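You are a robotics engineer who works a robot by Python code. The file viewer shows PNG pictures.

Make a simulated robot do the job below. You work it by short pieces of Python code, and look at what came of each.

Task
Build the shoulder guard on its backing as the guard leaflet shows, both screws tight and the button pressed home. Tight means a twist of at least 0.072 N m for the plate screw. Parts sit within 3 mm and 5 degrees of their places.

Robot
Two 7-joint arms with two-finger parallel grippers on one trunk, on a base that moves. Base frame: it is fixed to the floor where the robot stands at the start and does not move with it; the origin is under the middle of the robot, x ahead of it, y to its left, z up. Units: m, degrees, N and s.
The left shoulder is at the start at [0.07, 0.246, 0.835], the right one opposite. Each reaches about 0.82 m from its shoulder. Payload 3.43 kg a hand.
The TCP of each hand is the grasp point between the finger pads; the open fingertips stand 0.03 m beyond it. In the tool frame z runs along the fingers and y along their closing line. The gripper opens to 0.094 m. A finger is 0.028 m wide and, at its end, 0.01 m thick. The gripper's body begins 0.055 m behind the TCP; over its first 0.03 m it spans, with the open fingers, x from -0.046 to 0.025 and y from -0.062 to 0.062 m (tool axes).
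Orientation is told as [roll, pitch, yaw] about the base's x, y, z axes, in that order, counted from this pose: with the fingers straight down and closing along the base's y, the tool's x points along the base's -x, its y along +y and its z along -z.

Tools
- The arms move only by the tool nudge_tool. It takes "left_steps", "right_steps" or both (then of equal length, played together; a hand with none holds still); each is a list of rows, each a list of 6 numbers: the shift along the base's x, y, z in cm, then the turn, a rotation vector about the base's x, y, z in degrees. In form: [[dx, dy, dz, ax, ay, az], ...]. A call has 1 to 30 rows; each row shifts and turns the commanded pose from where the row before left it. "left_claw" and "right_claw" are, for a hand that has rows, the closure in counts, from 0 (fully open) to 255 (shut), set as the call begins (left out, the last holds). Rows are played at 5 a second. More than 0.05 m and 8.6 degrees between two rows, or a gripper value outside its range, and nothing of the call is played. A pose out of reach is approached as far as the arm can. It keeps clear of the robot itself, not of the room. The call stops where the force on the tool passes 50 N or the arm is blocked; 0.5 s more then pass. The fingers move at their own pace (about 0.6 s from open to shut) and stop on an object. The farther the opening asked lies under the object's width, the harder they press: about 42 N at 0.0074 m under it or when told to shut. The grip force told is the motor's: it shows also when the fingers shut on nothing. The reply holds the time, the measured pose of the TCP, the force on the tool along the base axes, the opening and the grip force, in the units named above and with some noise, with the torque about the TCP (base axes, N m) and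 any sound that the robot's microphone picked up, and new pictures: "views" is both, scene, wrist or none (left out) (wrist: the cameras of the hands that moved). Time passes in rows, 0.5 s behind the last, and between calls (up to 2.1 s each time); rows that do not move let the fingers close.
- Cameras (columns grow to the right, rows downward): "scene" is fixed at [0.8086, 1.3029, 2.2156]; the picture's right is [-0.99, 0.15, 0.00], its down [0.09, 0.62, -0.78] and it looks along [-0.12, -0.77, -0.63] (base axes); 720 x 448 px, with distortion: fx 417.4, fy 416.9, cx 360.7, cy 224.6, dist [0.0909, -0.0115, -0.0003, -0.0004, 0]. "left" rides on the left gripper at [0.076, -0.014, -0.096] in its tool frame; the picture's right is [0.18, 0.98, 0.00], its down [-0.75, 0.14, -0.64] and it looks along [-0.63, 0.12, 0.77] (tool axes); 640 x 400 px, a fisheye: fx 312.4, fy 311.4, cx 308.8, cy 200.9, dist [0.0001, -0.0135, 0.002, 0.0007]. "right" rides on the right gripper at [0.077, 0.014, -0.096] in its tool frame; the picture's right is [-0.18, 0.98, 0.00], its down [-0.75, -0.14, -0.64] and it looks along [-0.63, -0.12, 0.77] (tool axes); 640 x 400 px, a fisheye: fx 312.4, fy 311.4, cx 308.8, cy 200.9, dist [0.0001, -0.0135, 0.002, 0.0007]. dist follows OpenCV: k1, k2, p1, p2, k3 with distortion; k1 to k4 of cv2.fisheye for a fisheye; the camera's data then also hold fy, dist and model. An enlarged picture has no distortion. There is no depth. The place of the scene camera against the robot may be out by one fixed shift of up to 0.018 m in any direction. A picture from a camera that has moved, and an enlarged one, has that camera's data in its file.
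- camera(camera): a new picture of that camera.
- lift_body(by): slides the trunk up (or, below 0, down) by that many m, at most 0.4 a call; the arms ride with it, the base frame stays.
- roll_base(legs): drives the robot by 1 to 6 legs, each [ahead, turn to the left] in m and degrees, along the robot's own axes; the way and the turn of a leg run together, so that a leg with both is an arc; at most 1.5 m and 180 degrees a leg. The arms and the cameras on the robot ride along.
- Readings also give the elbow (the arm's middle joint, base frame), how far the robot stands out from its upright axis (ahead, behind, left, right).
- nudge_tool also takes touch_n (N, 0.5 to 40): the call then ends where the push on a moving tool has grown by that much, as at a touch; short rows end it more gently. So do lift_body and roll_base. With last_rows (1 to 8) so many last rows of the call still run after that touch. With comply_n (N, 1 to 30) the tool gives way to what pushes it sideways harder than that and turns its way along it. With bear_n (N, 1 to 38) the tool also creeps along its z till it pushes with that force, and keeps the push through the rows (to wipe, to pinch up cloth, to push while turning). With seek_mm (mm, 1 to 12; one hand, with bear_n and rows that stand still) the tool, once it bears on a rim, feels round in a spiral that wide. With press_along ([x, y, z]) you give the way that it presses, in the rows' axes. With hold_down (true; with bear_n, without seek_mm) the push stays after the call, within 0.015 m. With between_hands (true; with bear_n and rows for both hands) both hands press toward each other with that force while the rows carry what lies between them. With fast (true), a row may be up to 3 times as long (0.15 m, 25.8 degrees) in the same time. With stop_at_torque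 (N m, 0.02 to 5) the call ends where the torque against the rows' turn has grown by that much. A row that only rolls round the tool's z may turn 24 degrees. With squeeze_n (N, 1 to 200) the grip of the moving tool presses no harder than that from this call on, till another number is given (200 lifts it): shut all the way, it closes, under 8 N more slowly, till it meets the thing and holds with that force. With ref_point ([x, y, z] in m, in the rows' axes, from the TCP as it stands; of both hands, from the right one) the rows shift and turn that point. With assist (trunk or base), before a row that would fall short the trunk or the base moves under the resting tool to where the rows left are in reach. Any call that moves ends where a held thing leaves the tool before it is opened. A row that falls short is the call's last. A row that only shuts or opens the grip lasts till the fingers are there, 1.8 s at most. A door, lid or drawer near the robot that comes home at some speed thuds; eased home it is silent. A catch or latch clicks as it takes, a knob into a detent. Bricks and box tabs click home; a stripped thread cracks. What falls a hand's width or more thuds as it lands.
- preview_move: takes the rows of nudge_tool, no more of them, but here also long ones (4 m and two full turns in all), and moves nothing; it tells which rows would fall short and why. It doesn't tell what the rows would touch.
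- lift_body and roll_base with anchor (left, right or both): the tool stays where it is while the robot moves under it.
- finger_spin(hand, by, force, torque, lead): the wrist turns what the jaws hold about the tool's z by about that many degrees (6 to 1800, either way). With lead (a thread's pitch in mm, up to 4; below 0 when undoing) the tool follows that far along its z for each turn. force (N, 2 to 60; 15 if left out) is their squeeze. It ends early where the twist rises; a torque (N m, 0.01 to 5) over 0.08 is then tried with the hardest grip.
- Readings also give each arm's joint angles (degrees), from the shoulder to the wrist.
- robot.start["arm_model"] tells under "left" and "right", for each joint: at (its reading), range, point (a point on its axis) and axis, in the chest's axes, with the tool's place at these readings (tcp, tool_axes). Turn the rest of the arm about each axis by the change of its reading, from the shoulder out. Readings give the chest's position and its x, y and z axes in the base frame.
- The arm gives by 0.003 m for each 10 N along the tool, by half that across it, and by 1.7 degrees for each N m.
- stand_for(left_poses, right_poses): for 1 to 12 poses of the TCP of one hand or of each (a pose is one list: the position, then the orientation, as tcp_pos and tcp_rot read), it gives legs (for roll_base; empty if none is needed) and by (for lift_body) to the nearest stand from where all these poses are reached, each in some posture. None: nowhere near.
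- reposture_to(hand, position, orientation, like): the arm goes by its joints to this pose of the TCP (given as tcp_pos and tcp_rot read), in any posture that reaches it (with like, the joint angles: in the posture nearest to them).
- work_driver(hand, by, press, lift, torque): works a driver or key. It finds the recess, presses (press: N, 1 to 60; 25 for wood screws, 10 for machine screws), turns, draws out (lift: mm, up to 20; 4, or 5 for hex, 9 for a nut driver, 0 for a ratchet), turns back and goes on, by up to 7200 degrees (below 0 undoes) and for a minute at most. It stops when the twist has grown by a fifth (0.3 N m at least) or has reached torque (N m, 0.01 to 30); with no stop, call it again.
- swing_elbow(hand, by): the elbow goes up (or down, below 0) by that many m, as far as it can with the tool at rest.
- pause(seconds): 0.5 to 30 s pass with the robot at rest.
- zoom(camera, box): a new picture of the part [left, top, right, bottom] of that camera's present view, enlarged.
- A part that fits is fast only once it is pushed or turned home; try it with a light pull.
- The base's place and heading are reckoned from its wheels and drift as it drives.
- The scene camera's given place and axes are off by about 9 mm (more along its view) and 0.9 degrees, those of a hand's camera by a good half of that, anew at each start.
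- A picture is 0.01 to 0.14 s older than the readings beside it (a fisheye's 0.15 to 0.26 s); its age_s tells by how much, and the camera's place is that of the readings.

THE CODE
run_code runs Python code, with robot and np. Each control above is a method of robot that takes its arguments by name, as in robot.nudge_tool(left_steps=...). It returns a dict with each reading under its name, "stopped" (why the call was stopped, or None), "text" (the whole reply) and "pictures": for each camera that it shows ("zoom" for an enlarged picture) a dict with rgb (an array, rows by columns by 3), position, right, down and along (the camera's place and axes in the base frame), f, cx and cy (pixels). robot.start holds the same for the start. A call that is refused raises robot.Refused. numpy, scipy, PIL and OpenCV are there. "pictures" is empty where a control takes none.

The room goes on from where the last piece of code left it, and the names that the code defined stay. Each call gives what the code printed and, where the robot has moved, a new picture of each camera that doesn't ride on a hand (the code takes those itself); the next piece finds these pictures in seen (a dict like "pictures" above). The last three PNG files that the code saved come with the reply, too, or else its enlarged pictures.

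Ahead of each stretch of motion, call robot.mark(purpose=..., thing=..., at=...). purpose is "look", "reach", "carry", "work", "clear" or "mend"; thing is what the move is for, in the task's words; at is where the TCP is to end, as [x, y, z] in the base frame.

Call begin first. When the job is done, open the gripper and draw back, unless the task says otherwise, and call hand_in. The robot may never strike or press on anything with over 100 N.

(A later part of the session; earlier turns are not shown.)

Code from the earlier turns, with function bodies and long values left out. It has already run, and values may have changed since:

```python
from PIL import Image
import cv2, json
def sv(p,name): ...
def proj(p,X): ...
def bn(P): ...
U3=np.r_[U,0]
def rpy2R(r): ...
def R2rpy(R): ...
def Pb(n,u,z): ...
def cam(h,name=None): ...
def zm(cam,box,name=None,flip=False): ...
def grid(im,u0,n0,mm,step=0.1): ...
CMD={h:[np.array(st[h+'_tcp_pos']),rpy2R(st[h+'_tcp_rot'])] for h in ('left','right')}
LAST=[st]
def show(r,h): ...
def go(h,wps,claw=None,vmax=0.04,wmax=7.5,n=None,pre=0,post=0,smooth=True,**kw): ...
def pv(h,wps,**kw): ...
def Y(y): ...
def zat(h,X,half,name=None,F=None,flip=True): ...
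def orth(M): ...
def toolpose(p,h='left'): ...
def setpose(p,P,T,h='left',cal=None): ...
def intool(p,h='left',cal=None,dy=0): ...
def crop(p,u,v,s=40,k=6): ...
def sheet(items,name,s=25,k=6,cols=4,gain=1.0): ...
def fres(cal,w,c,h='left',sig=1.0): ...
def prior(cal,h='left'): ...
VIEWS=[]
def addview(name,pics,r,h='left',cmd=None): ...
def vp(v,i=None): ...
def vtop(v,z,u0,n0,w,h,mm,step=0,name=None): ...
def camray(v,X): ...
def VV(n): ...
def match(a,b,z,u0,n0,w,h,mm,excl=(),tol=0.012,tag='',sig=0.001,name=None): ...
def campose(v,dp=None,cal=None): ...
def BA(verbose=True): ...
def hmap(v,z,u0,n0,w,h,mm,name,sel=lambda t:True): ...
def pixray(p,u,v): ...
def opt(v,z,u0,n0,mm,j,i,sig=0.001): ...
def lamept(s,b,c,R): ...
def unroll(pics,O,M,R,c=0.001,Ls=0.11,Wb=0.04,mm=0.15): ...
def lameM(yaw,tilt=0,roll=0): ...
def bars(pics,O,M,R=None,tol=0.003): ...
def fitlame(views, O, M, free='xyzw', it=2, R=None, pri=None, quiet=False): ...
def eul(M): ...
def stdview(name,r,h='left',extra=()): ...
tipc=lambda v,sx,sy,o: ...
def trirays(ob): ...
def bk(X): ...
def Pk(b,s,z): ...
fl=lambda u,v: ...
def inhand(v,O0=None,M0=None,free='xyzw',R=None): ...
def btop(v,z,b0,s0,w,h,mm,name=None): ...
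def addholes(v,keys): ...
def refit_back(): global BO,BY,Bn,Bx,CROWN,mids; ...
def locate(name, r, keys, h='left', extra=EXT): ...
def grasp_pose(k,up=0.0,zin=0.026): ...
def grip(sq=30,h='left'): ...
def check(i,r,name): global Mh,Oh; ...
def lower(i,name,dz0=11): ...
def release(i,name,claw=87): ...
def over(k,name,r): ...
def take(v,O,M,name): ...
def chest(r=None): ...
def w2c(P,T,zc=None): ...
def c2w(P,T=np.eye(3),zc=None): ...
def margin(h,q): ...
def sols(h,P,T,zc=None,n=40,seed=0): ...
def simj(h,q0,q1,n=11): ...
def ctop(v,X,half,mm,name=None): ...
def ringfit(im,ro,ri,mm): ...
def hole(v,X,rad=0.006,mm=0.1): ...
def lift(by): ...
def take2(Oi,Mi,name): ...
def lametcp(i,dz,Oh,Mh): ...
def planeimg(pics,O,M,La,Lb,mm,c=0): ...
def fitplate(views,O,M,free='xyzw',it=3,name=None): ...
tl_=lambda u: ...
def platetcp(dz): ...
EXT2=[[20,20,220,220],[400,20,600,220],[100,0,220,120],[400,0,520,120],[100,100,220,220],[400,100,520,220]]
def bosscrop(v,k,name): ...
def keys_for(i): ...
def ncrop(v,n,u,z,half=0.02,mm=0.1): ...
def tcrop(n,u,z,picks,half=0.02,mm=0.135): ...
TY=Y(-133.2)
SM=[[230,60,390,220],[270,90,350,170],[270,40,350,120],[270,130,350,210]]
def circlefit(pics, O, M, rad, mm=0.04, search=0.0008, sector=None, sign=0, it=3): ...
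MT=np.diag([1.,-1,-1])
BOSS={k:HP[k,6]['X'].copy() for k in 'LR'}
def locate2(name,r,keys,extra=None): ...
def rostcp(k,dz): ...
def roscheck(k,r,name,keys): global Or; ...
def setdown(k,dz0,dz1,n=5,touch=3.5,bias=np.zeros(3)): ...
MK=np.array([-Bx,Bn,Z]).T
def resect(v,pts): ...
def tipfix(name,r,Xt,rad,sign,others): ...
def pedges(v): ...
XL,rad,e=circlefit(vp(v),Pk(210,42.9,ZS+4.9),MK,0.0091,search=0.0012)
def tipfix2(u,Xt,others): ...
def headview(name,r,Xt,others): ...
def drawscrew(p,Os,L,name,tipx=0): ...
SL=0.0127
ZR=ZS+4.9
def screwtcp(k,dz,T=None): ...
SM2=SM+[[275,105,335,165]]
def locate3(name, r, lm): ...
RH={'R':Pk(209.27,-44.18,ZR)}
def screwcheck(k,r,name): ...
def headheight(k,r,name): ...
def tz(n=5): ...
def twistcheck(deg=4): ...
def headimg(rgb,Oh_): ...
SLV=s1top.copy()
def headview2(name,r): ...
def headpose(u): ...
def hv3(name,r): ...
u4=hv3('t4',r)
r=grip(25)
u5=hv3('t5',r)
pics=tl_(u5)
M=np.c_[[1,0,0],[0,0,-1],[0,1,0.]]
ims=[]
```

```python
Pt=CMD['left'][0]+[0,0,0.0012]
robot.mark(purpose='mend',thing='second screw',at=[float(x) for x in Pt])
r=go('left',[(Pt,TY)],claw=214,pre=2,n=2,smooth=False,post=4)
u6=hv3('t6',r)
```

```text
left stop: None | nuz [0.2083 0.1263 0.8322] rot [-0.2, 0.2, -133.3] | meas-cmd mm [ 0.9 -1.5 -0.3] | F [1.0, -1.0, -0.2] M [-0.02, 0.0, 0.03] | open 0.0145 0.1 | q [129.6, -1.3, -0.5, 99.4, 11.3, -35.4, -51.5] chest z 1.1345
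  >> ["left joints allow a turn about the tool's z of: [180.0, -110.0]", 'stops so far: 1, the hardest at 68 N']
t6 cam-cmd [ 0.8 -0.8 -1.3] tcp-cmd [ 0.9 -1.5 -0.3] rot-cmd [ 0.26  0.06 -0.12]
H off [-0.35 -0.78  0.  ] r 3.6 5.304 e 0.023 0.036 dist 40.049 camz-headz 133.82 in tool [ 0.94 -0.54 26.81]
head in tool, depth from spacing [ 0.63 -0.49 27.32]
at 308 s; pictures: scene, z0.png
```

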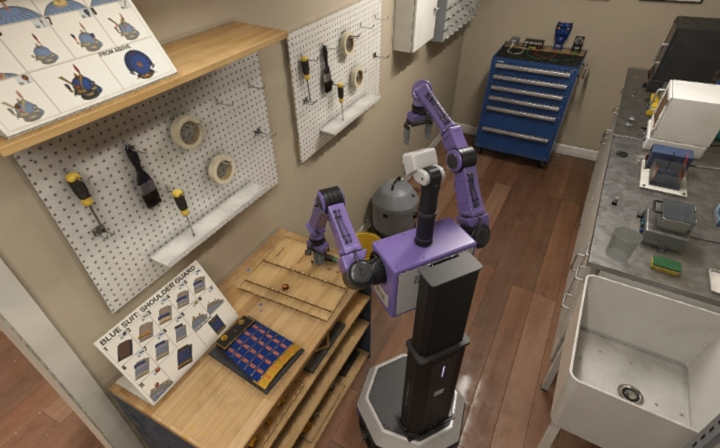

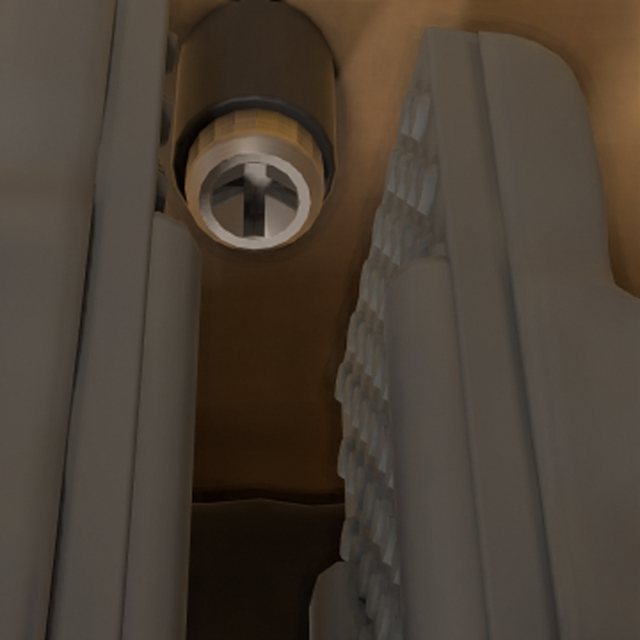

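```python
robot.mark(purpose='reach',thing='second screw',at=[float(x) for x in u6['Pm']])
r=grip(25)
sv(zm('left',[270,110,330,170]),'z0.png')
```

```text
left stop: None | nuz [0.2069 0.1267 0.8329] rot [-0.1, -0.2, -133.3] | meas-cmd mm [-0.5 -1.1  0.4] | F [0.5, -0.7, 0.0] M [0.05, 0.01, 0.01] | open 0.0076 33.9 | q [129.9, -1.1, -0.3, 99.9, 11.2, -34.7, -51.8] chest z 1.1345
  >> ["left joints allow a turn about the tool's z of: [180.0, -110.0]", 'stops so far: 1, the hardest at 68 N']
at 309 s; pictures: scene, z0.png
```

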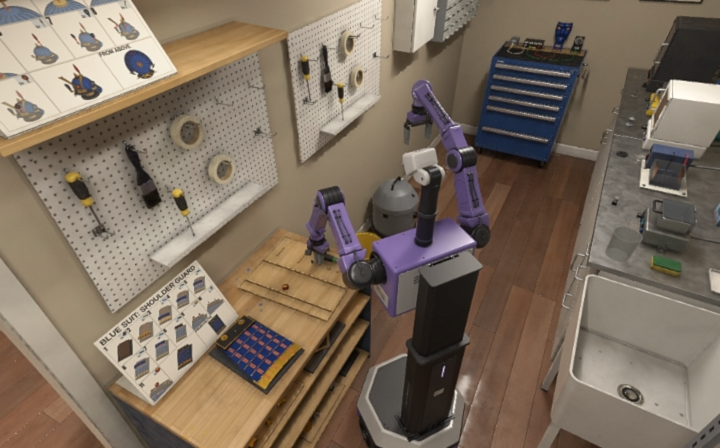

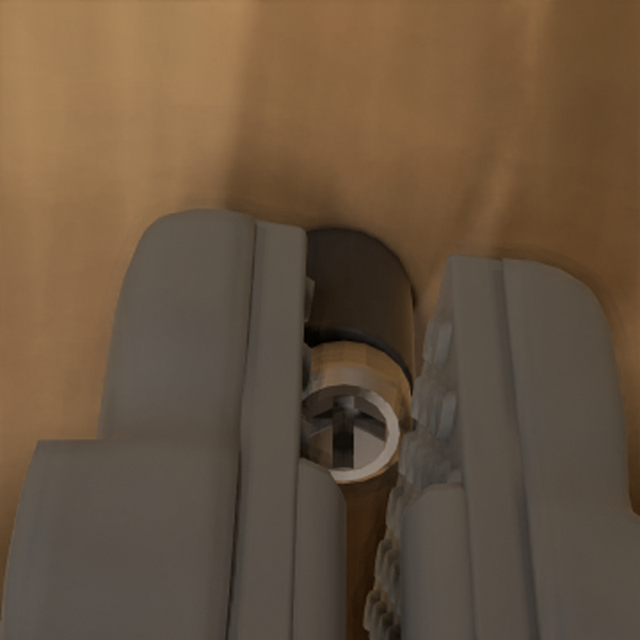

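```python
u7=hv3('t7',r)
Pt=CMD['left'][0]+[0,0,0.026]
robot.mark(purpose='carry',thing='second screw',at=[float(x) for x in screwtcp('L',-5)[0]])
r=go('left',[(Pt,TY)],vmax=0.007,post=2)
w=stdview('t8',r,extra=SM+[[270,110,330,170]]); VIEWS.pop()
pics=tl_(w)
print(MT)
for z in (0.0261,0.027,0.0275):
    O,rad,e=circlefit(pics,np.array([0.0007,0,z]),MT,0.0036,search=0.0006,sign=-1,sector=lambda t:150<t<345); print(O*1000,rad*1000,e)
sv(w['pics'][-1],'z0.png')
im,a,b=planeimg(pics,O,MT,0.008,0.008,0.03); c=im.shape[0]//2; cv2.circle(im,(c,c),int(3.62/0.03),(0,255,0),1); Image.fromarray(im).save('z1.png')
```

```text
t7 cam-cmd [ 0.9  0.1 -0.7] tcp-cmd [-0.5 -1.1  0.4] rot-cmd [-0.13  0.17 -0.08]
H off [-0.46 -0.23  0.  ] r 3.736 5.289 e 0.05 0.031 dist 39.457 camz-headz 133.91 in tool [ 1.05 -0.07 27.45]
head in tool, depth from spacing [-0.46  0.18 29.97]
left stop: None | nuz [0.2071 0.1288 0.8585] rot [-0.1, -0.2, -133.4] | meas-cmd mm [-0.3  1.   0. ] | F [-0.4, 0.2, -0.7] M [0.0, 0.01, -0.01] | open 0.0075 33.9 | q [134.0, -2.2, -1.1, 101.5, 14.3, -37.7, -52.7] chest z 1.1347
  >> ["left joints allow a turn about the tool's z of: [180.0, -100.0]", 'stops so far: 1, the hardest at 68 N']
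t8 cam-cmd [-0.5  0.2 -2.3] tcp-cmd [-0.3  1.   0. ] rot-cmd [-0.09  0.2  -0.19]
[[ 1.  0.  0.]
 [ 0. -1.  0.]
 [ 0.  0. -1.]]
[ 0.5456 -0.0572 26.1   ] 3.6504184851930197 0.11572951509885546
[ 1.2916 -0.045  27.    ] 3.6599654805864215 0.019820660537497134
[ 0.9915  0.0138 27.5   ] 3.6640385639854354 0.01875472694374647
at 310 s; pictures: scene, z0.png, z1.png
```

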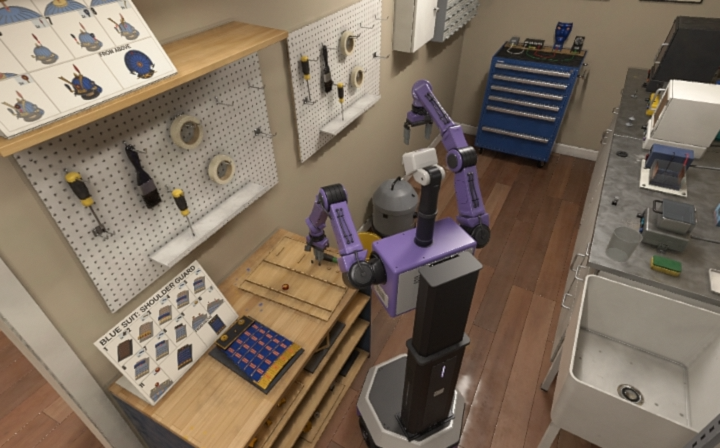

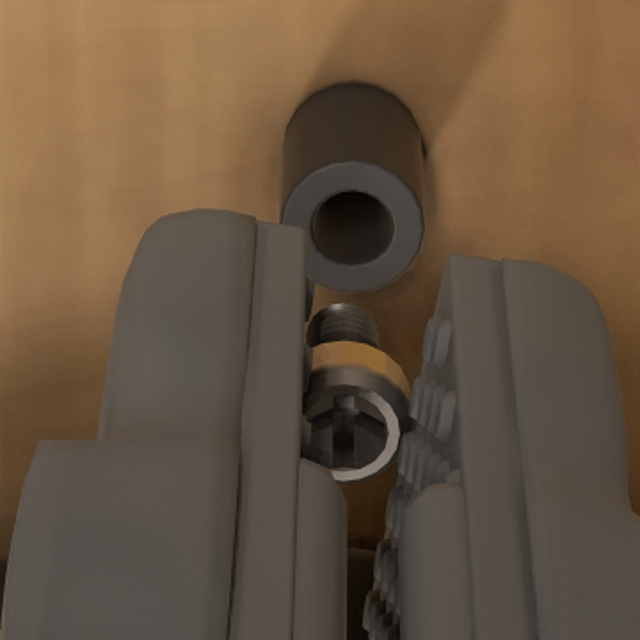

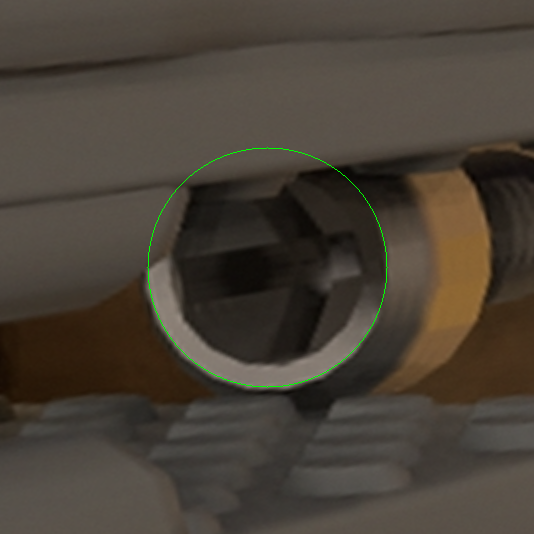

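```python
Os=np.array([0.00105,0,0.0274])
Pt,_=screwtcp('L',9)
wps=[(Pb(0.22,0.20,0.89),TY),(Pb(0.28,0.55,0.915),TY),(Pt+[0,0,0.012]-0.015*U3,TY),(Pt,TY)]
print(pv('left',wps) if 'pv' in globals() else '')
```

```text
every row is in reach
at 310 s; pictures: scene
```

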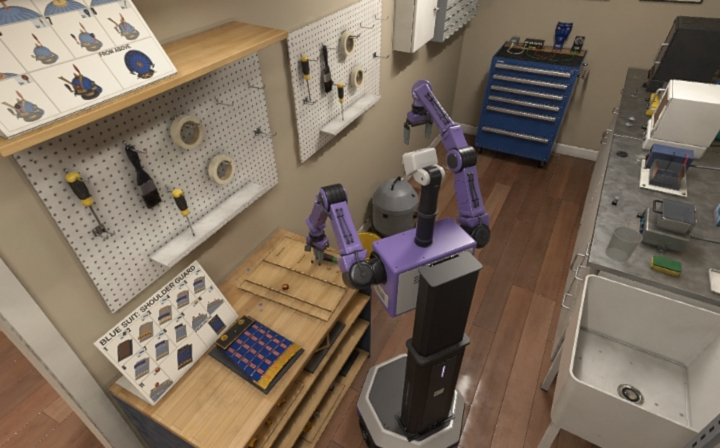

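```python
r=go('left',wps,vmax=0.035,post=4)
v=locate2('t9',r,[],extra=EXT2+SM2); sv(v['pics'][-1],'z0.png')
print('RH',{k:bk(RH[k]) for k in RH},'BOSS',{k:bk(BOSS[k]) for k in BOSS},'XL',bk(XL))
X=BOSS['L'].copy(); X[2]=ZR/1000
im=ctop(v,X,14,0.04); c=im.shape[0]//2
for rr in (3.1,9.15): cv2.circle(im,(c,c),int(rr/0.04),(0,255,0),1)
Image.fromarray(im).save('z1.png')
```

```text
left stop: None | nuz [0.2997 0.6617 0.8913] rot [-0.1, -0.2, -133.4] | meas-cmd mm [ 1.1 -0.3  0.1] | F [-0.3, -1.4, -0.3] M [0.0, 0.0, 0.03] | open 0.0075 34.0 | q [156.8, 49.0, -57.1, 79.9, 11.4, -55.3, -111.5] chest z 1.134
  >> ["left joints allow a turn about the tool's z of: [70.0, -310.0]", 'stops so far: 1, the hardest at 68 N']
t9 cam-cmd [ 1.1  0.3 -0.8] tcp-cmd [ 1.1 -0.3  0.1] rot-cmd [-0.09  0.19 -0.13]
0 bosses 67 edges 18 ends; corr [ 0.69  0.03 -2.6  -0.31 -0.05 -4.14] sd [0.12 0.11 0.2 ] rms 0.12 actual-cmd (bk) [ 1.58  0.58 -2.93]
RH {'R': array([209.27, -44.18, 842.1 ])} BOSS {'L': array([210.0192,  42.9048, 839.6103]), 'R': array([209.15, -44.  , 839.5 ])} XL [209.9017  42.9105 842.1   ]
at 315 s; pictures: scene, z0.png, z1.png
```

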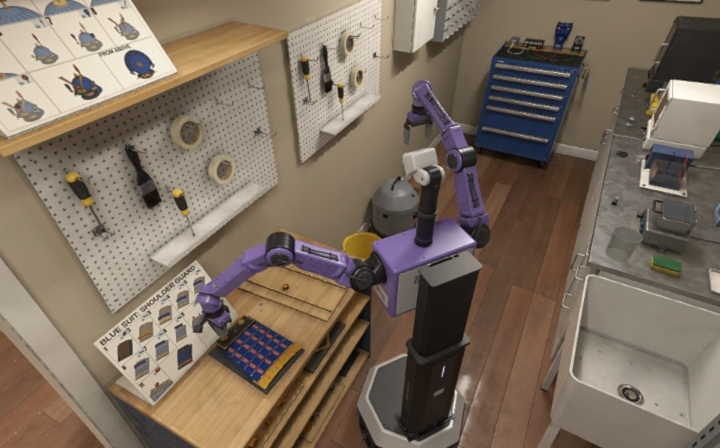

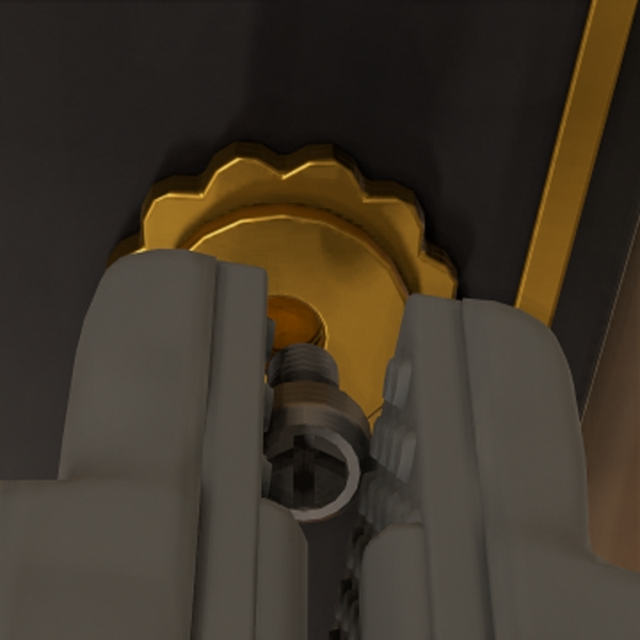

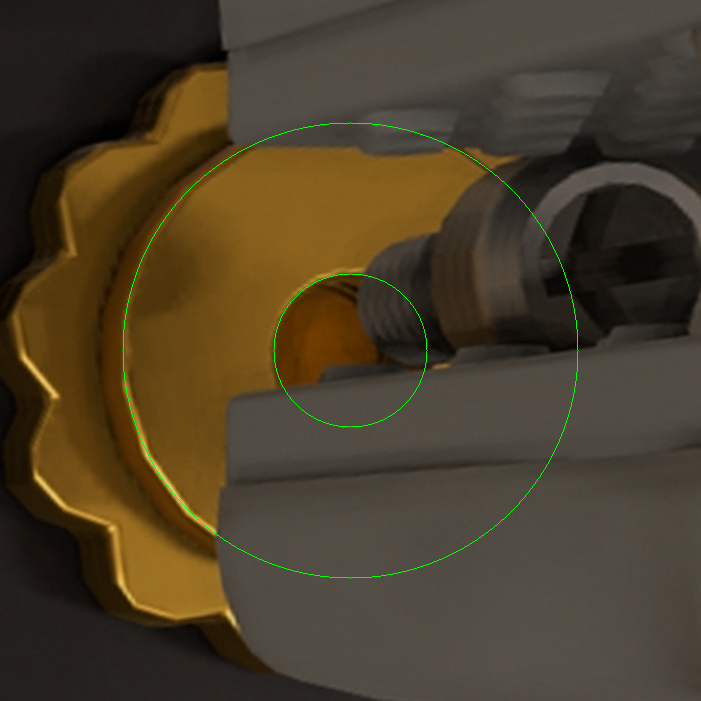

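```python
Xr,rad,e=circlefit(vp(v),X,MK,0.0092,search=0.0008,sector=lambda t:140<t<225); print(bk(Xr),rad,e)
Xh,rad,e=circlefit(vp(v),X,MK,0.0031,search=0.0005,sector=lambda t:80<t<200); print(bk(Xh),rad,e)
RH['L']=Pk(210.0,42.9,ZR)
Xt=v['P']+v['T']@(Os+[0,0,SL]); print('tip',bk(Xt))
a=ctop(v,BOSS['L'],6,0.02); a=np.clip(a*1.6,0,255).astype(np.uint8).copy(); c=a.shape[0]//2; cv2.circle(a,(c,c),int(2.6/0.02),(0,255,0),1)
b=ctop(v,Xt,6,0.02); b=np.clip(b*1.6,0,255).astype(np.uint8).copy(); cv2.circle(b,(c,c),int(2.5/0.02),(0,255,0),1)
Image.fromarray(np.hstack([a,b])).save('z0.png')
```

```text
[210.0946  42.175  842.1   ] 0.009822186221804216 0.03539416756661098
[209.8415  42.7781 842.1   ] 0.00327173419544383 0.015148998366163381
tip [211.5567  43.3401 848.1693]
at 315 s; pictures: z0.png
```

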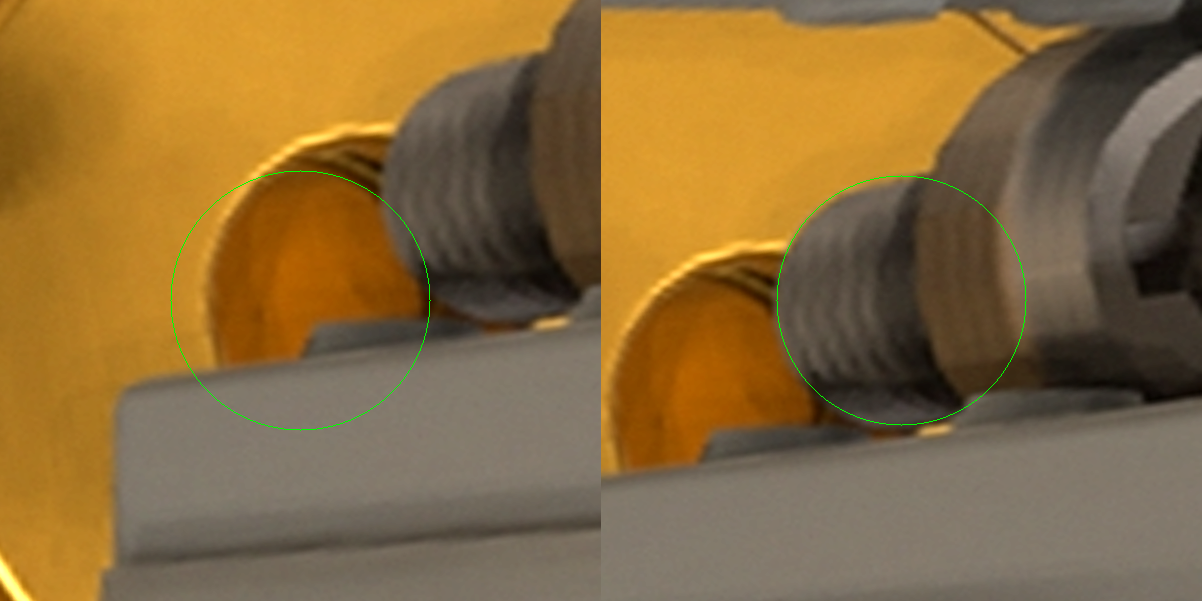

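```python
BOSS['L']=Pk(209.95,42.85,839.6); RH['L']=Pk(209.9,42.8,ZR)
Tn=v['Tm'].copy(); CMD['left']=[v['P'].copy(),TY]
Pt,_=screwtcp('L',2.2)
r=go('left',[(Pt,TY)],n=3,smooth=False,post=4)
v,Xt=screwcheck('L',r,'t10')
```

```text
left stop: None | nuz [0.299  0.6627 0.8859] rot [-0.1, -0.2, -133.4] | meas-cmd mm [0.5 0.7 1.5] | F [-0.3, -0.1, 0.1] M [0.01, 0.0, 0.02] | open 0.0075 33.8 | q [156.7, 49.2, -57.1, 80.4, 11.1, -54.5, -111.8] chest z 1.134
  >> ["left joints allow a turn about the tool's z of: [70.0, -310.0]", 'stops so far: 1, the hardest at 68 N']
t10 cam-cmd [-0.8 -0.6  0.6] tcp-cmd [0.5 0.7 1.5] rot-cmd [-0.16  0.2  -0.12]
0 bosses 65 edges 18 ends; corr [-0.1  -0.14 -0.85 -0.31  0.05 -4.04] sd [0.11 0.11 0.2 ] rms 0.12 actual-cmd (bk) [-0.15 -0.16  0.22]
rosette seen off [0.29 0.28 0.  ] 8.95 0.055
tip off boss [-0.16 -0.35] over rosette 2.41
at 316 s; pictures: scene, z0.png, z1.png
```

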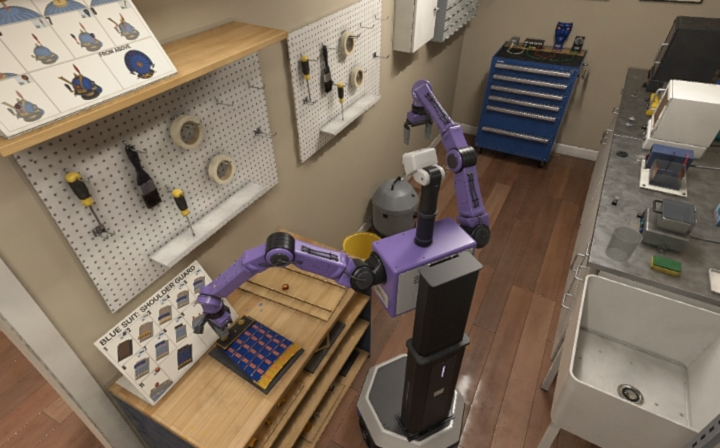

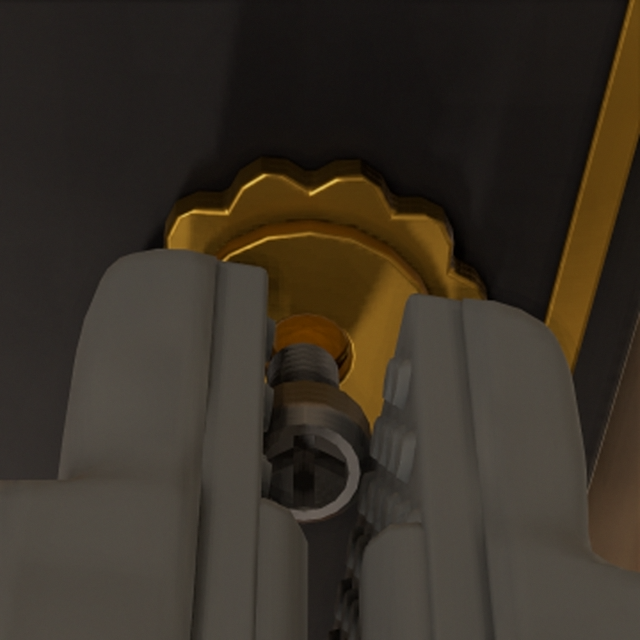

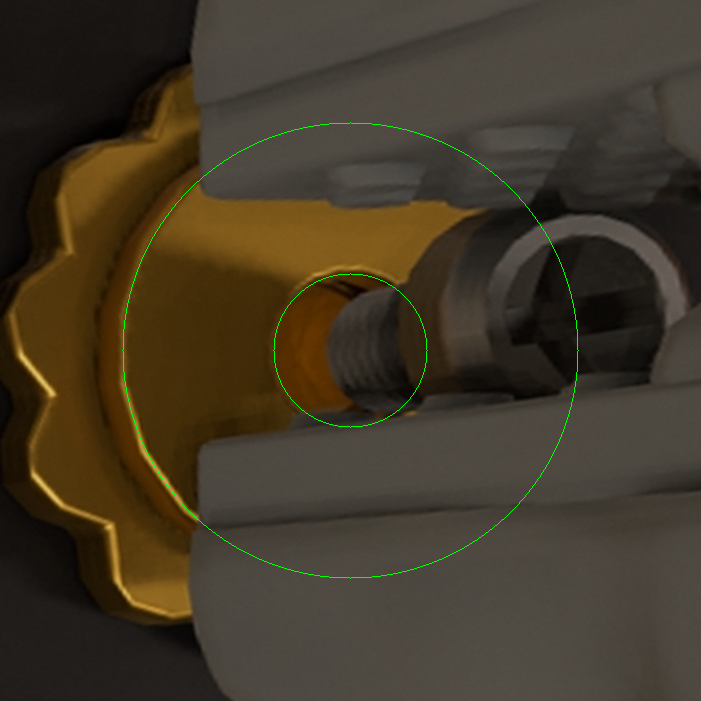

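```python
CMD['left'][1]=TY
P0=CMD['left'][0].copy()
P1=screwtcp('L',1.0)[0]; P2=screwtcp('L',-7.5)[0]
r=go('left',[(P1,TY),(P2,TY)],vmax=0.00075,smooth=False,touch_n=3,post=0)
print(r['clock'])
v,Xt=screwcheck('L',r,'t11')
```

```text
left stop: stopped in row 14 (left hand): the force on the tool changed by as much as was asked; the commanded pose now lies on the row's line, as far along as the tool got | nuz [0.2981 0.6622 0.8789] rot [0.0, -0.2, -133.4] | meas-cmd mm [-0.4  0.2  4.2] | F [0.1, -3.0, 0.1] M [-0.03, -0.06, -0.01] | open 0.0075 33.9 | q [156.1, 50.2, -56.7, 80.1, 10.7, -53.5, -112.1] chest z 1.134
  >> ["left joints allow a turn about the tool's z of: [70.0, -310.0]", 'stops so far: 1, the hardest at 68 N', "stopped in row 14 (left hand): the force on the tool changed by as much as was asked; the commanded pose now lies on the row's line, as far along as the tool got"]
319.7
t11 cam-cmd [ 0.4 -0.8 -1.5] tcp-cmd [0. 0. 0.] rot-cmd [-0.16  0.13 -0.13]
0 bosses 60 edges 18 ends; corr [ 0.22 -0.03 -2.07 -0.25 -0.18 -4.02] sd [0.1 0.1 0.2] rms 1.49 actual-cmd (bk) [ 0.44 -0.25 -2.83]
rosette seen off [ 0.19 -0.8   0.  ] 8.45 0.181
tip off boss [ 0.1  -0.28] over rosette -6.13
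at 320 s; pictures: scene, z0.png, z1.png
```

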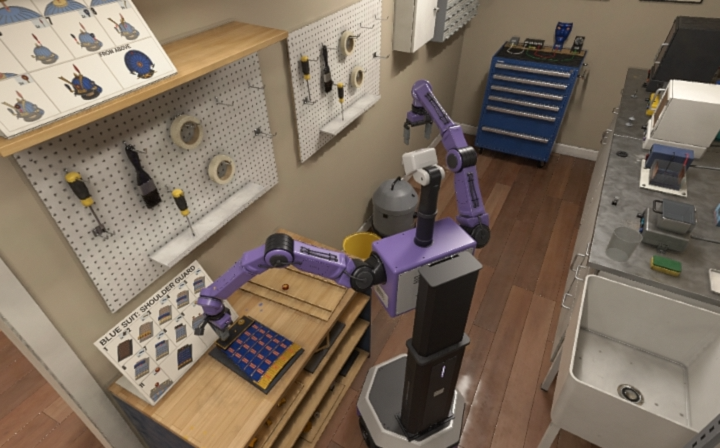

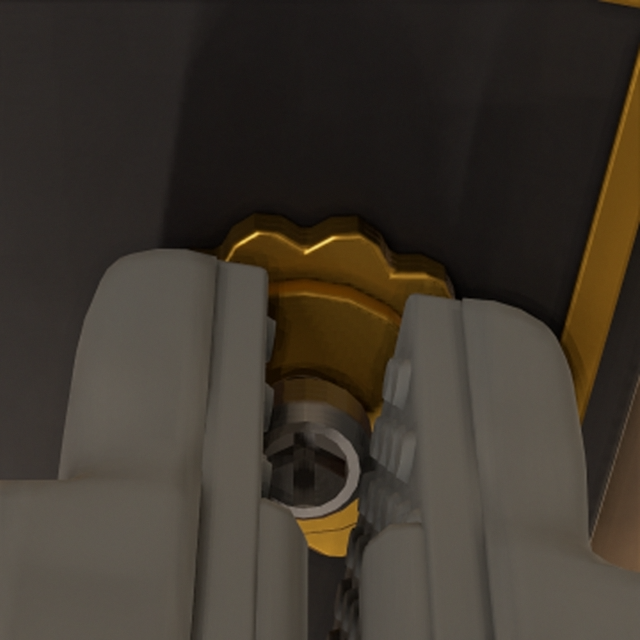

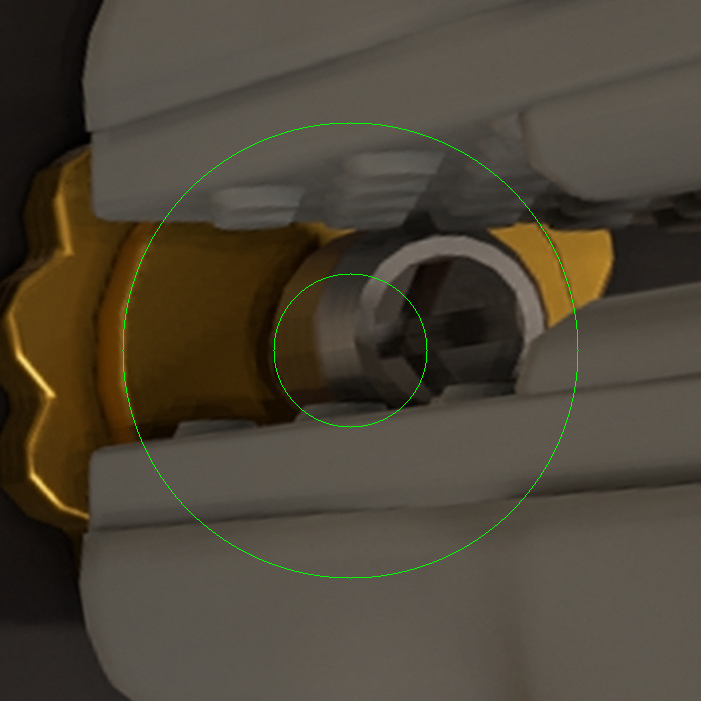

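```python
CMD['left'][1]=TY
Pt=CMD['left'][0]+TY@np.array([0.0010,0,0])
Pt=Pt+ (Pk(209.95,42.85,0)-Pk(*bk(Pt)[:2],0))*0.5
print(bk(CMD['left'][0]),bk(Pt))
robot.mark(purpose='work',thing='second screw',at=[float(x) for x in Pt-[0,0,0.002]])
r=go('left',[(Pt,TY)],claw=214,pre=1,n=2,smooth=False,post=4)
v=locate2('t12',r,[],extra=EXT2+SM2); sv(v['pics'][-1],'z0.png')
print('tool axis at rosette height off boss',(bk(v['P']+v['T']@[0,0,0.03])-bk(BOSS['L'])).round(2))
X0=BOSS['L'].copy(); X0[2]=(ZR+6.57)/1000
Xh,rad,e=circlefit(vp(v),X0,MK,0.0036,search=0.0008,sign=-1); print('head off',(bk(Xh)-bk(X0)).round(2),rad,e,'in tool',v['T'].T@(Xh-v['P'])*1000)
im=ctop(v,X0,10,0.03); c=im.shape[0]//2; cv2.circle(im,(c,c),int(3.62/0.03),(0,255,0),1); Image.fromarray(im).save('z1.png')
```

```text
[210.0168  41.6659 876.0729] [209.9832  42.758  876.0729]
left stop: None | nuz [0.2982 0.6626 0.8792] rot [-0.1, -0.2, -133.3] | meas-cmd mm [-0.4 -0.4  3.1] | F [-0.2, -0.7, -0.8] M [-0.02, 0.02, -0.01] | open 0.0153 0.1 | q [156.1, 50.2, -56.6, 80.0, 10.7, -53.7, -112.0] chest z 1.134
  >> ["left joints allow a turn about the tool's z of: [70.0, -310.0]", 'stops so far: 1, the hardest at 68 N']
t12 cam-cmd [-0.5 -0.7  1.3] tcp-cmd [-0.4 -0.4  3.1] rot-cmd [-0.12  0.23 -0.06]
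0 bosses 62 edges 18 ends; corr [ 0.33  0.2  -1.29 -3.79  0.99 -3.21] sd [0.11 0.14 0.18] rms 0.31 actual-cmd (bk) [-0.29 -0.19  0.93]
tool axis at rosette height off boss [-0.24 -0.52  7.4 ]
head off [ 0.19 -0.12  0.  ] 0.0036197765082176194 0.0018021685095812555 in tool [ 0.3838  0.4315 28.3274]
at 322 s; pictures: scene, z0.png, z1.png
```

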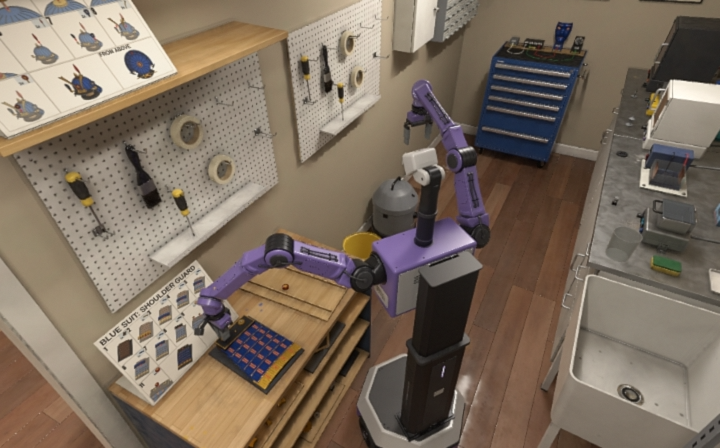

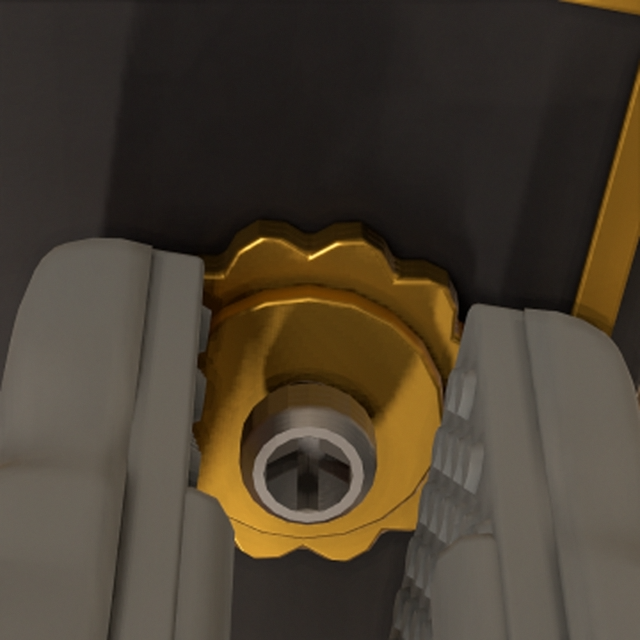

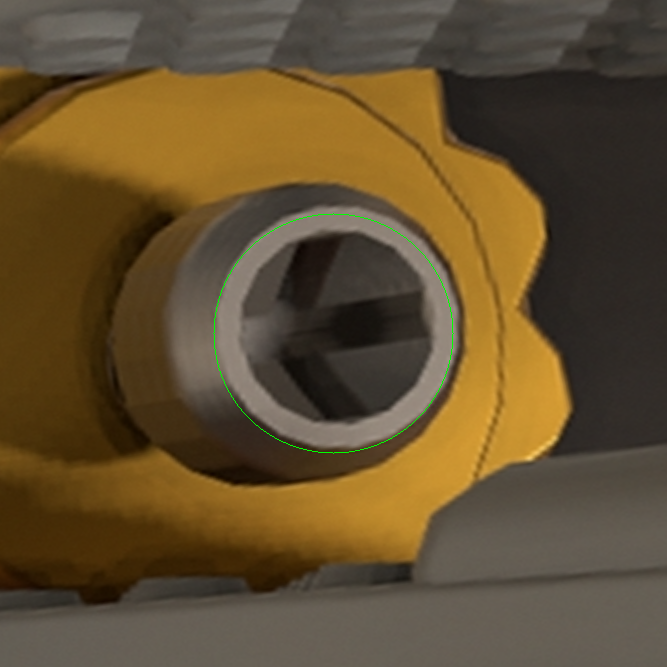

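```python
r=robot.finger_spin(hand='left',by=720,force=15,torque=0.06,lead=1.15); LAST.append(r); show(r,'left')
def headht(k,r,name):
    CMD['left']=[np.array(r['left_tcp_pos']),rpy2R(r['left_tcp_rot'])]
    v=locate2(name,r,[],extra=EXT2+SM2); sv(v['pics'][-1],'z0.png')
    best=None
    for hz in np.arange(3.5,8.1,0.5):
        X0=BOSS[k].copy(); X0[2]=(ZR+hz)/1000; Xh,rad,e=circlefit(vp(v),X0,MK,0.0036,search=0.0005,sign=-1,it=2)
        sc_=e+abs(rad-0.00362)*1000
        if best is None or sc_<best[0]: best=(sc_,Xh,rad,e)
    Xh=best[1]; o=campose(v)[0]; d=Xh-o; B_=BOSS[k]
    t=((B_-o)[:2]@d[:2])/(d[:2]@d[:2]); Xa=o+d*t
    print('head top over rosette',(bk(Xa)[2]-ZR).round(2),'side off',(bk(Xa)-bk(B_))[:2].round(2),'rad',round(best[2]*1000,2),'e',round(best[3],3),'| head in tool',(v['T'].T@(Xa-v['P'])*1000).round(2),'| tips(31) over rosette',(bk(v['P']+v['T']@[0,0,0.031])[2]-ZR).round(2),'lean',R2rpy(v['Tm']).round(2))
    im=ctop(v,RH[k],14,0.04); c=im.shape[0]//2; cv2.circle(im,(c,c),int(9.15/0.04),(0,255,0),1); Image.fromarray(im).save('z1.png'); return v,Xa
v,Xa=headht('L',r,'t13')
```

```text
left stop: None | nuz [0.2988 0.6648 0.8754] rot [0.0, 0.3, -133.3] | meas-cmd mm [ 0.5  2.  -1.6] | F [0.5, 0.3, -0.5] M [-0.01, 0.0, 0.0] | open 0.0144 0.1 | q [163.9, 53.7, -56.3, 79.8, -1.7, -54.5, -104.1] chest z 1.1338
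  >> ['stops so far: 1, the hardest at 68 N', 'fingers rolled: 720.0', 'strokes: 5']
t13 cam-cmd [ 0.7 -0.6 -0.7] tcp-cmd [0. 0. 0.] rot-cmd [-0.04  0.06  0.01]
0 bosses 58 edges 18 ends; corr [-0.74 -0.49 -0.41 -2.12  1.05 -3.15] sd [0.11 0.11 0.19] rms 0.29 actual-cmd (bk) [ 0.16 -1.11 -0.77]
head top over rosette 5.21 side off [0.12 0.02] rad 3.62 e 0.009 | head in tool [-0.66 -0.04 27.31] | tips(31) over rosette 1.53 lean [  -0.01    0.23 -133.29]
at 364 s; pictures: scene, z0.png, z1.png
```

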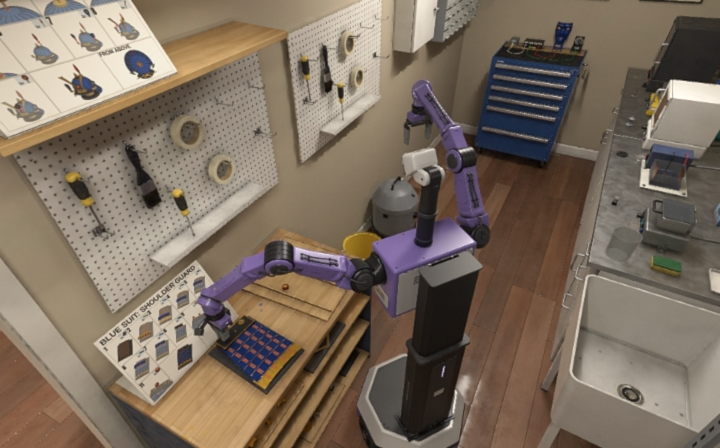

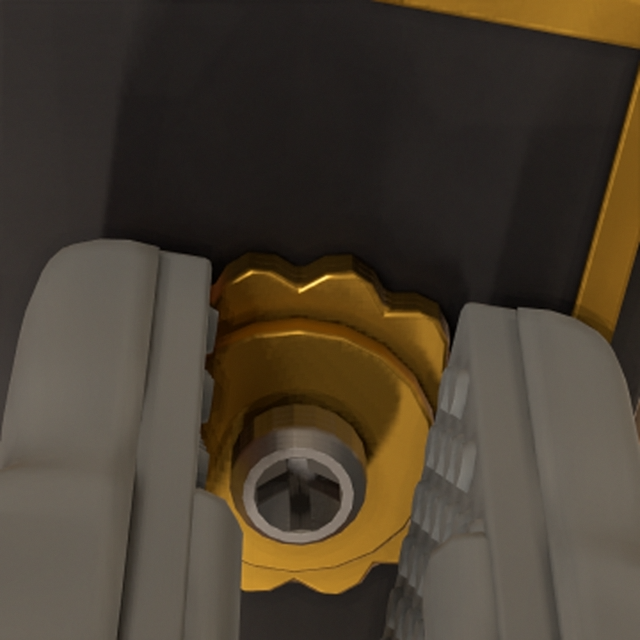

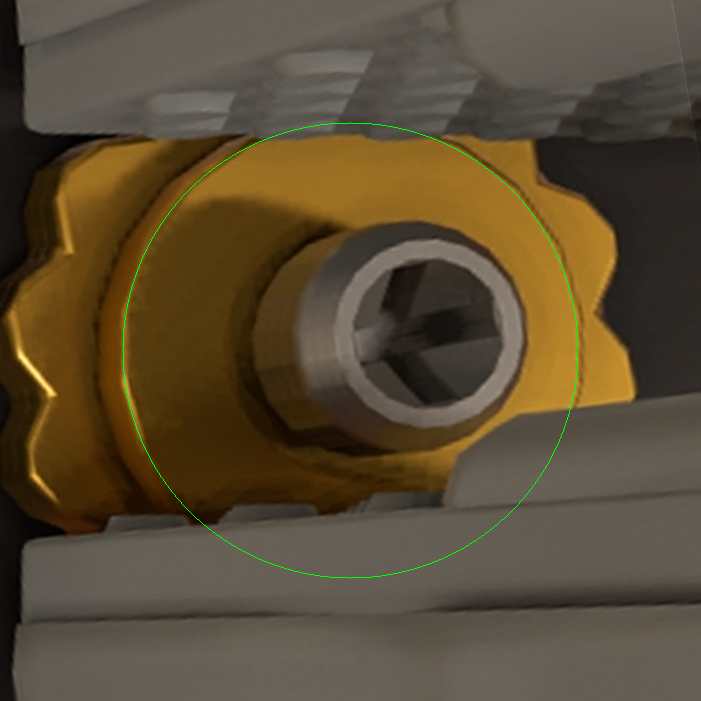

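```python
r=robot.finger_spin(hand='left',by=900,force=15,torque=0.12,lead=0.25); LAST.append(r); show(r,'left')
v,Xa=headht('L',r,'t14')
```

```text
left stop: the twist at the wrist rose to the torque asked for | nuz [0.2985 0.6634 0.8759] rot [-0.7, 0.4, -109.4] | meas-cmd mm [-0.4 -0.3  1.3] | F [0.1, -0.3, 0.9] M [-0.01, -0.01, -0.01] | open 0.0141 0.2 | q [156.1, 51.2, -55.7, 79.1, 8.6, -54.4, -86.2] chest z 1.1338
  >> ['stops so far: 1, the hardest at 68 N', 'fingers rolled: 717.0', 'strokes: 7', 'stopped: the twist at the wrist rose to the torque asked for']
t14 cam-cmd [ 1.3  0.2 -2.2] tcp-cmd [0. 0. 0.] rot-cmd [-0.03 -0.05  0.02]
0 bosses 72 edges 18 ends; corr [-0.24 -0.38 -1.81  0.2   0.12 -4.27] sd [0.08 0.08 0.16] rms 0.6 actual-cmd (bk) [ 0.71 -0.27 -2.93]
head top over rosette 3.76 side off [0.05 0.03] rad 3.59 e 0.031 | head in tool [-0.03 -0.13 27.11] | tips(31) over rosette -0.13 lean [  -0.64    0.39 -109.38]
at 420 s; pictures: scene, z0.png, z1.png
```

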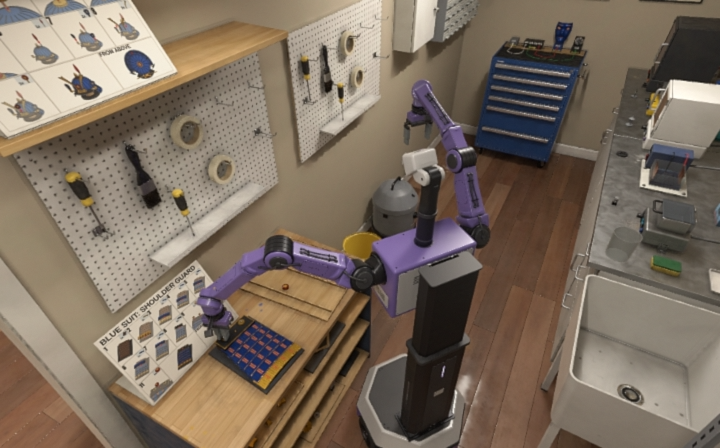

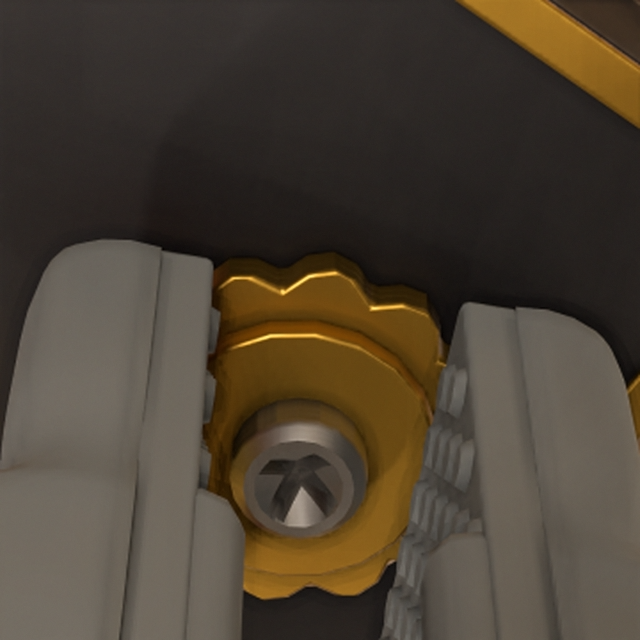

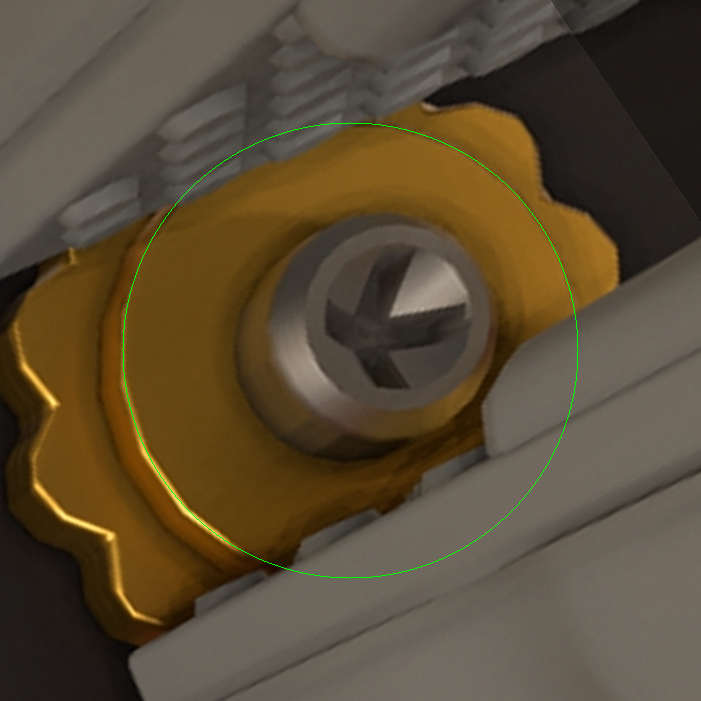

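```python
print(r['text'])
print(LAST[88]['text'].split('right_tcp')[0], LAST[88]['text'].split('stops so far')[1])
X0=BOSS['R'].copy(); X0[2]=(ZR+3.8)/1000
F=cam('left'); sv(F,'z0.png')
v['pics']+=[zat('left',X0,0.018,'z1.png',flip=False)]
for k in 'LR':
    X0=BOSS[k].copy(); X0[2]=(ZR+3.8)/1000
    Xh,rad,e=circlefit(vp(v),X0,MK,0.0036,search=0.0006,sign=-1); o=campose(v)[0]; d=Xh-o; t=((BOSS[k]-o)[:2]@d[:2])/(d[:2]@d[:2]); print(k,bk(o+d*t)-[0,0,ZR],rad,e)
```

```text
clock: 419.5
left_tcp_pos: [1.1788, 0.2542, 0.8759]
left_tcp_rot: [-0.7, 0.4, -109.4]
left_wrist_force: [0.1, -0.3, 0.9]
left_mean force: [-0.14, -0.18, 0.02]
left_ft_torque: [-0.01, -0.01, -0.01]
left_opening: 0.0141
left_grasp_force: 0.2
left_joint angles: [156.1, 51.2, -55.7, 79.1, 8.6, -54.4, -86.2]
left_elbow: [0.9222, 0.2868, 1.2738]
right_tcp_pos: [0.31, -0.2794, 1.3417]
right_tcp_rot: [-0.1, 0.0, -74.0]
right_wrist_force: [-0.6, 0.4, -0.1]
right_mean force: [-0.15, 0.09, -0.11]
right_ft_torque: [-0.01, 0.01, 0.0]
right_opening: 0.0941
right_grasp_force: 0.0
right_joint angles: [152.6, 3.6, 6.3, 40.6, 52.8, -147.1, 60.9]
right_elbow: [0.2215, 0.0062, 1.3793]
trunk travel left (down, up): [-0.714, 0.126]
robot x, y, heading: [0.4101, 0.2986, -74.2]
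stands out: [0.587, 0.272, 0.786, 0.319]
chest position: [0.4122, 0.2993, 1.1338]
chest axes: [[0.275, -0.9615, -0.0002], [0.9615, 0.275, -0.0002], [0.0003, -0.0001, 1.0]]
stops so far: 1, the hardest at 68 N
fingers rolled: 717.0
strokes: 7
stopped: the twist at the wrist rose to the torque asked for
clock: 282.3
left_tcp_pos: [1.1208, 0.1914, 0.8744]
left_tcp_rot: [-1.2, -0.8, -102.3]
left_wrist_force: [-0.1, 0.3, -0.6]
left_mean force: [-0.1, 0.17, 0.15]
left_ft_torque: [0.0, -0.03, 0.0]
left_opening: 0.0153
left_grasp_force: 0.1
left_joint angles: [154.2, 42.3, -49.8, 92.8, 8.3, -46.8, -74.3]
left_elbow: [0.9002, 0.2602, 1.3069]
 : 1, the hardest at 68 N
fingers rolled: 680.0
strokes: 7
stopped: the twist at the wrist rose to the torque asked for
L [209.9964  42.8789   3.759 ] 0.003606369753121836 0.02704698153964337
R [209.317  -43.9546   3.7933] 0.0035340140787945094 0.13954760390797816
at 420 s; pictures: z0.png, z1.png
```

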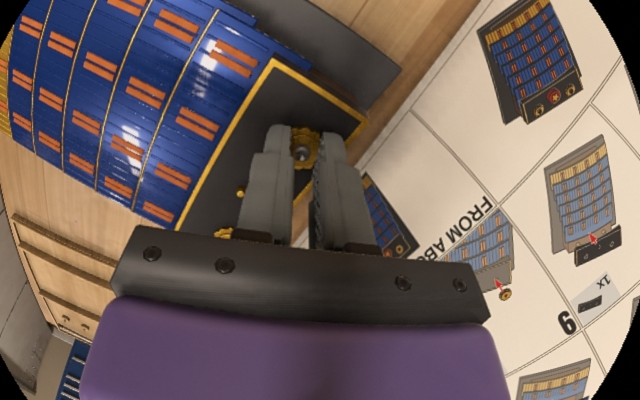

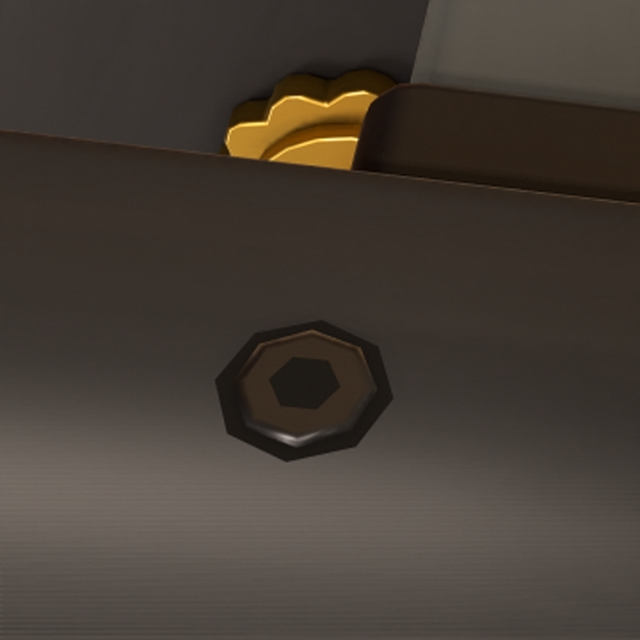

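```python
print([ (w['name'] if 'name' in w else w.keys()) for w in VIEWS])
vs_={k:g for k,g in list(globals().items()) if isinstance(g,dict) and 'pics' in g and 'P' in g}
Xb=Pb(0.272,0.305,0.797)
good=[]
for k,g in vs_.items():
    try:
        best=0
        for p in vp(g):
            uv=proj(p,Xb)[0]; H,W=p['rgb'].shape[:2]
            if 5<uv[0]<W-5 and 5<uv[1]<H-5 and (Xb-p['position'])@p['along']>0: best=max(best,p['f']/np.linalg.norm(Xb-p['position'])/1000)
        if best>0: print(k,g.get('name'),g['h'],bn(campose(g)[0]),round(best,2)); good.append((best,k))
    except Exception as e: print(k,'err',e)
```

```text
['v0', 'v1', 'v2', 'r0', 'v3', 'v4', 's', 'v5', 'a1', 'b1', 'b4', 'd0', 'd1', 'c1', 'p1', 'p4', 'p5', 'p6', 'p7', 'r1', 's1']
v t14 left [0.2633 0.7366 0.9804] 0.67
v2 v2 left [0.2672 0.0564 1.0274] 1.32
v0 v0 left [0.1137 0.1457 1.4606] 2.13
v1 v1 left [0.169  0.1029 1.2065] 0.77
vr r0 right [-0.1141 -0.2328  1.4037] 0.62
v3 v3 left [0.2752 0.0586 0.9358] 1.58
vs s left [-0.6076  1.2814  2.1982] 1.4
a1 a1 left [0.4375 0.2088 0.9684] 6.9
ve e1 left [0.0769 0.1925 0.9651] 1.62
vB b2 left [0.366  0.206  0.9847] 3.38
vd0 d0 left [0.1485 0.1954 1.0506] 3.93
vD d1 left [0.1476 0.1959 0.9725] 4.93
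vC c1 left [0.2192 0.2002 0.9668] 5.76
vp1 p1 left [0.2866 0.1348 0.9662] 1.48
vp4 p4 left [0.278  0.7055 0.9867] 0.7
vp5 p5 left [0.2815 0.7034 0.9798] 0.71
vp6 p7 left [0.279  0.7051 0.9695] 0.72
vp8 p8 left [0.2792 0.7038 0.9678] 0.72
vr1 r1 left [0.2123 0.2402 0.9493] 2.03
vs2 s left [-0.6076  1.2814  2.1982] 0.22
vs5 s5 left [0.2931 0.746  0.9975] 0.64
vq q0 left [0.2792 0.6619 1.0112] 0.75
vq6 q6 left [0.2832 0.6602 1.    ] 0.76
at 420 s; pictures: none, as the robot has not moved
```

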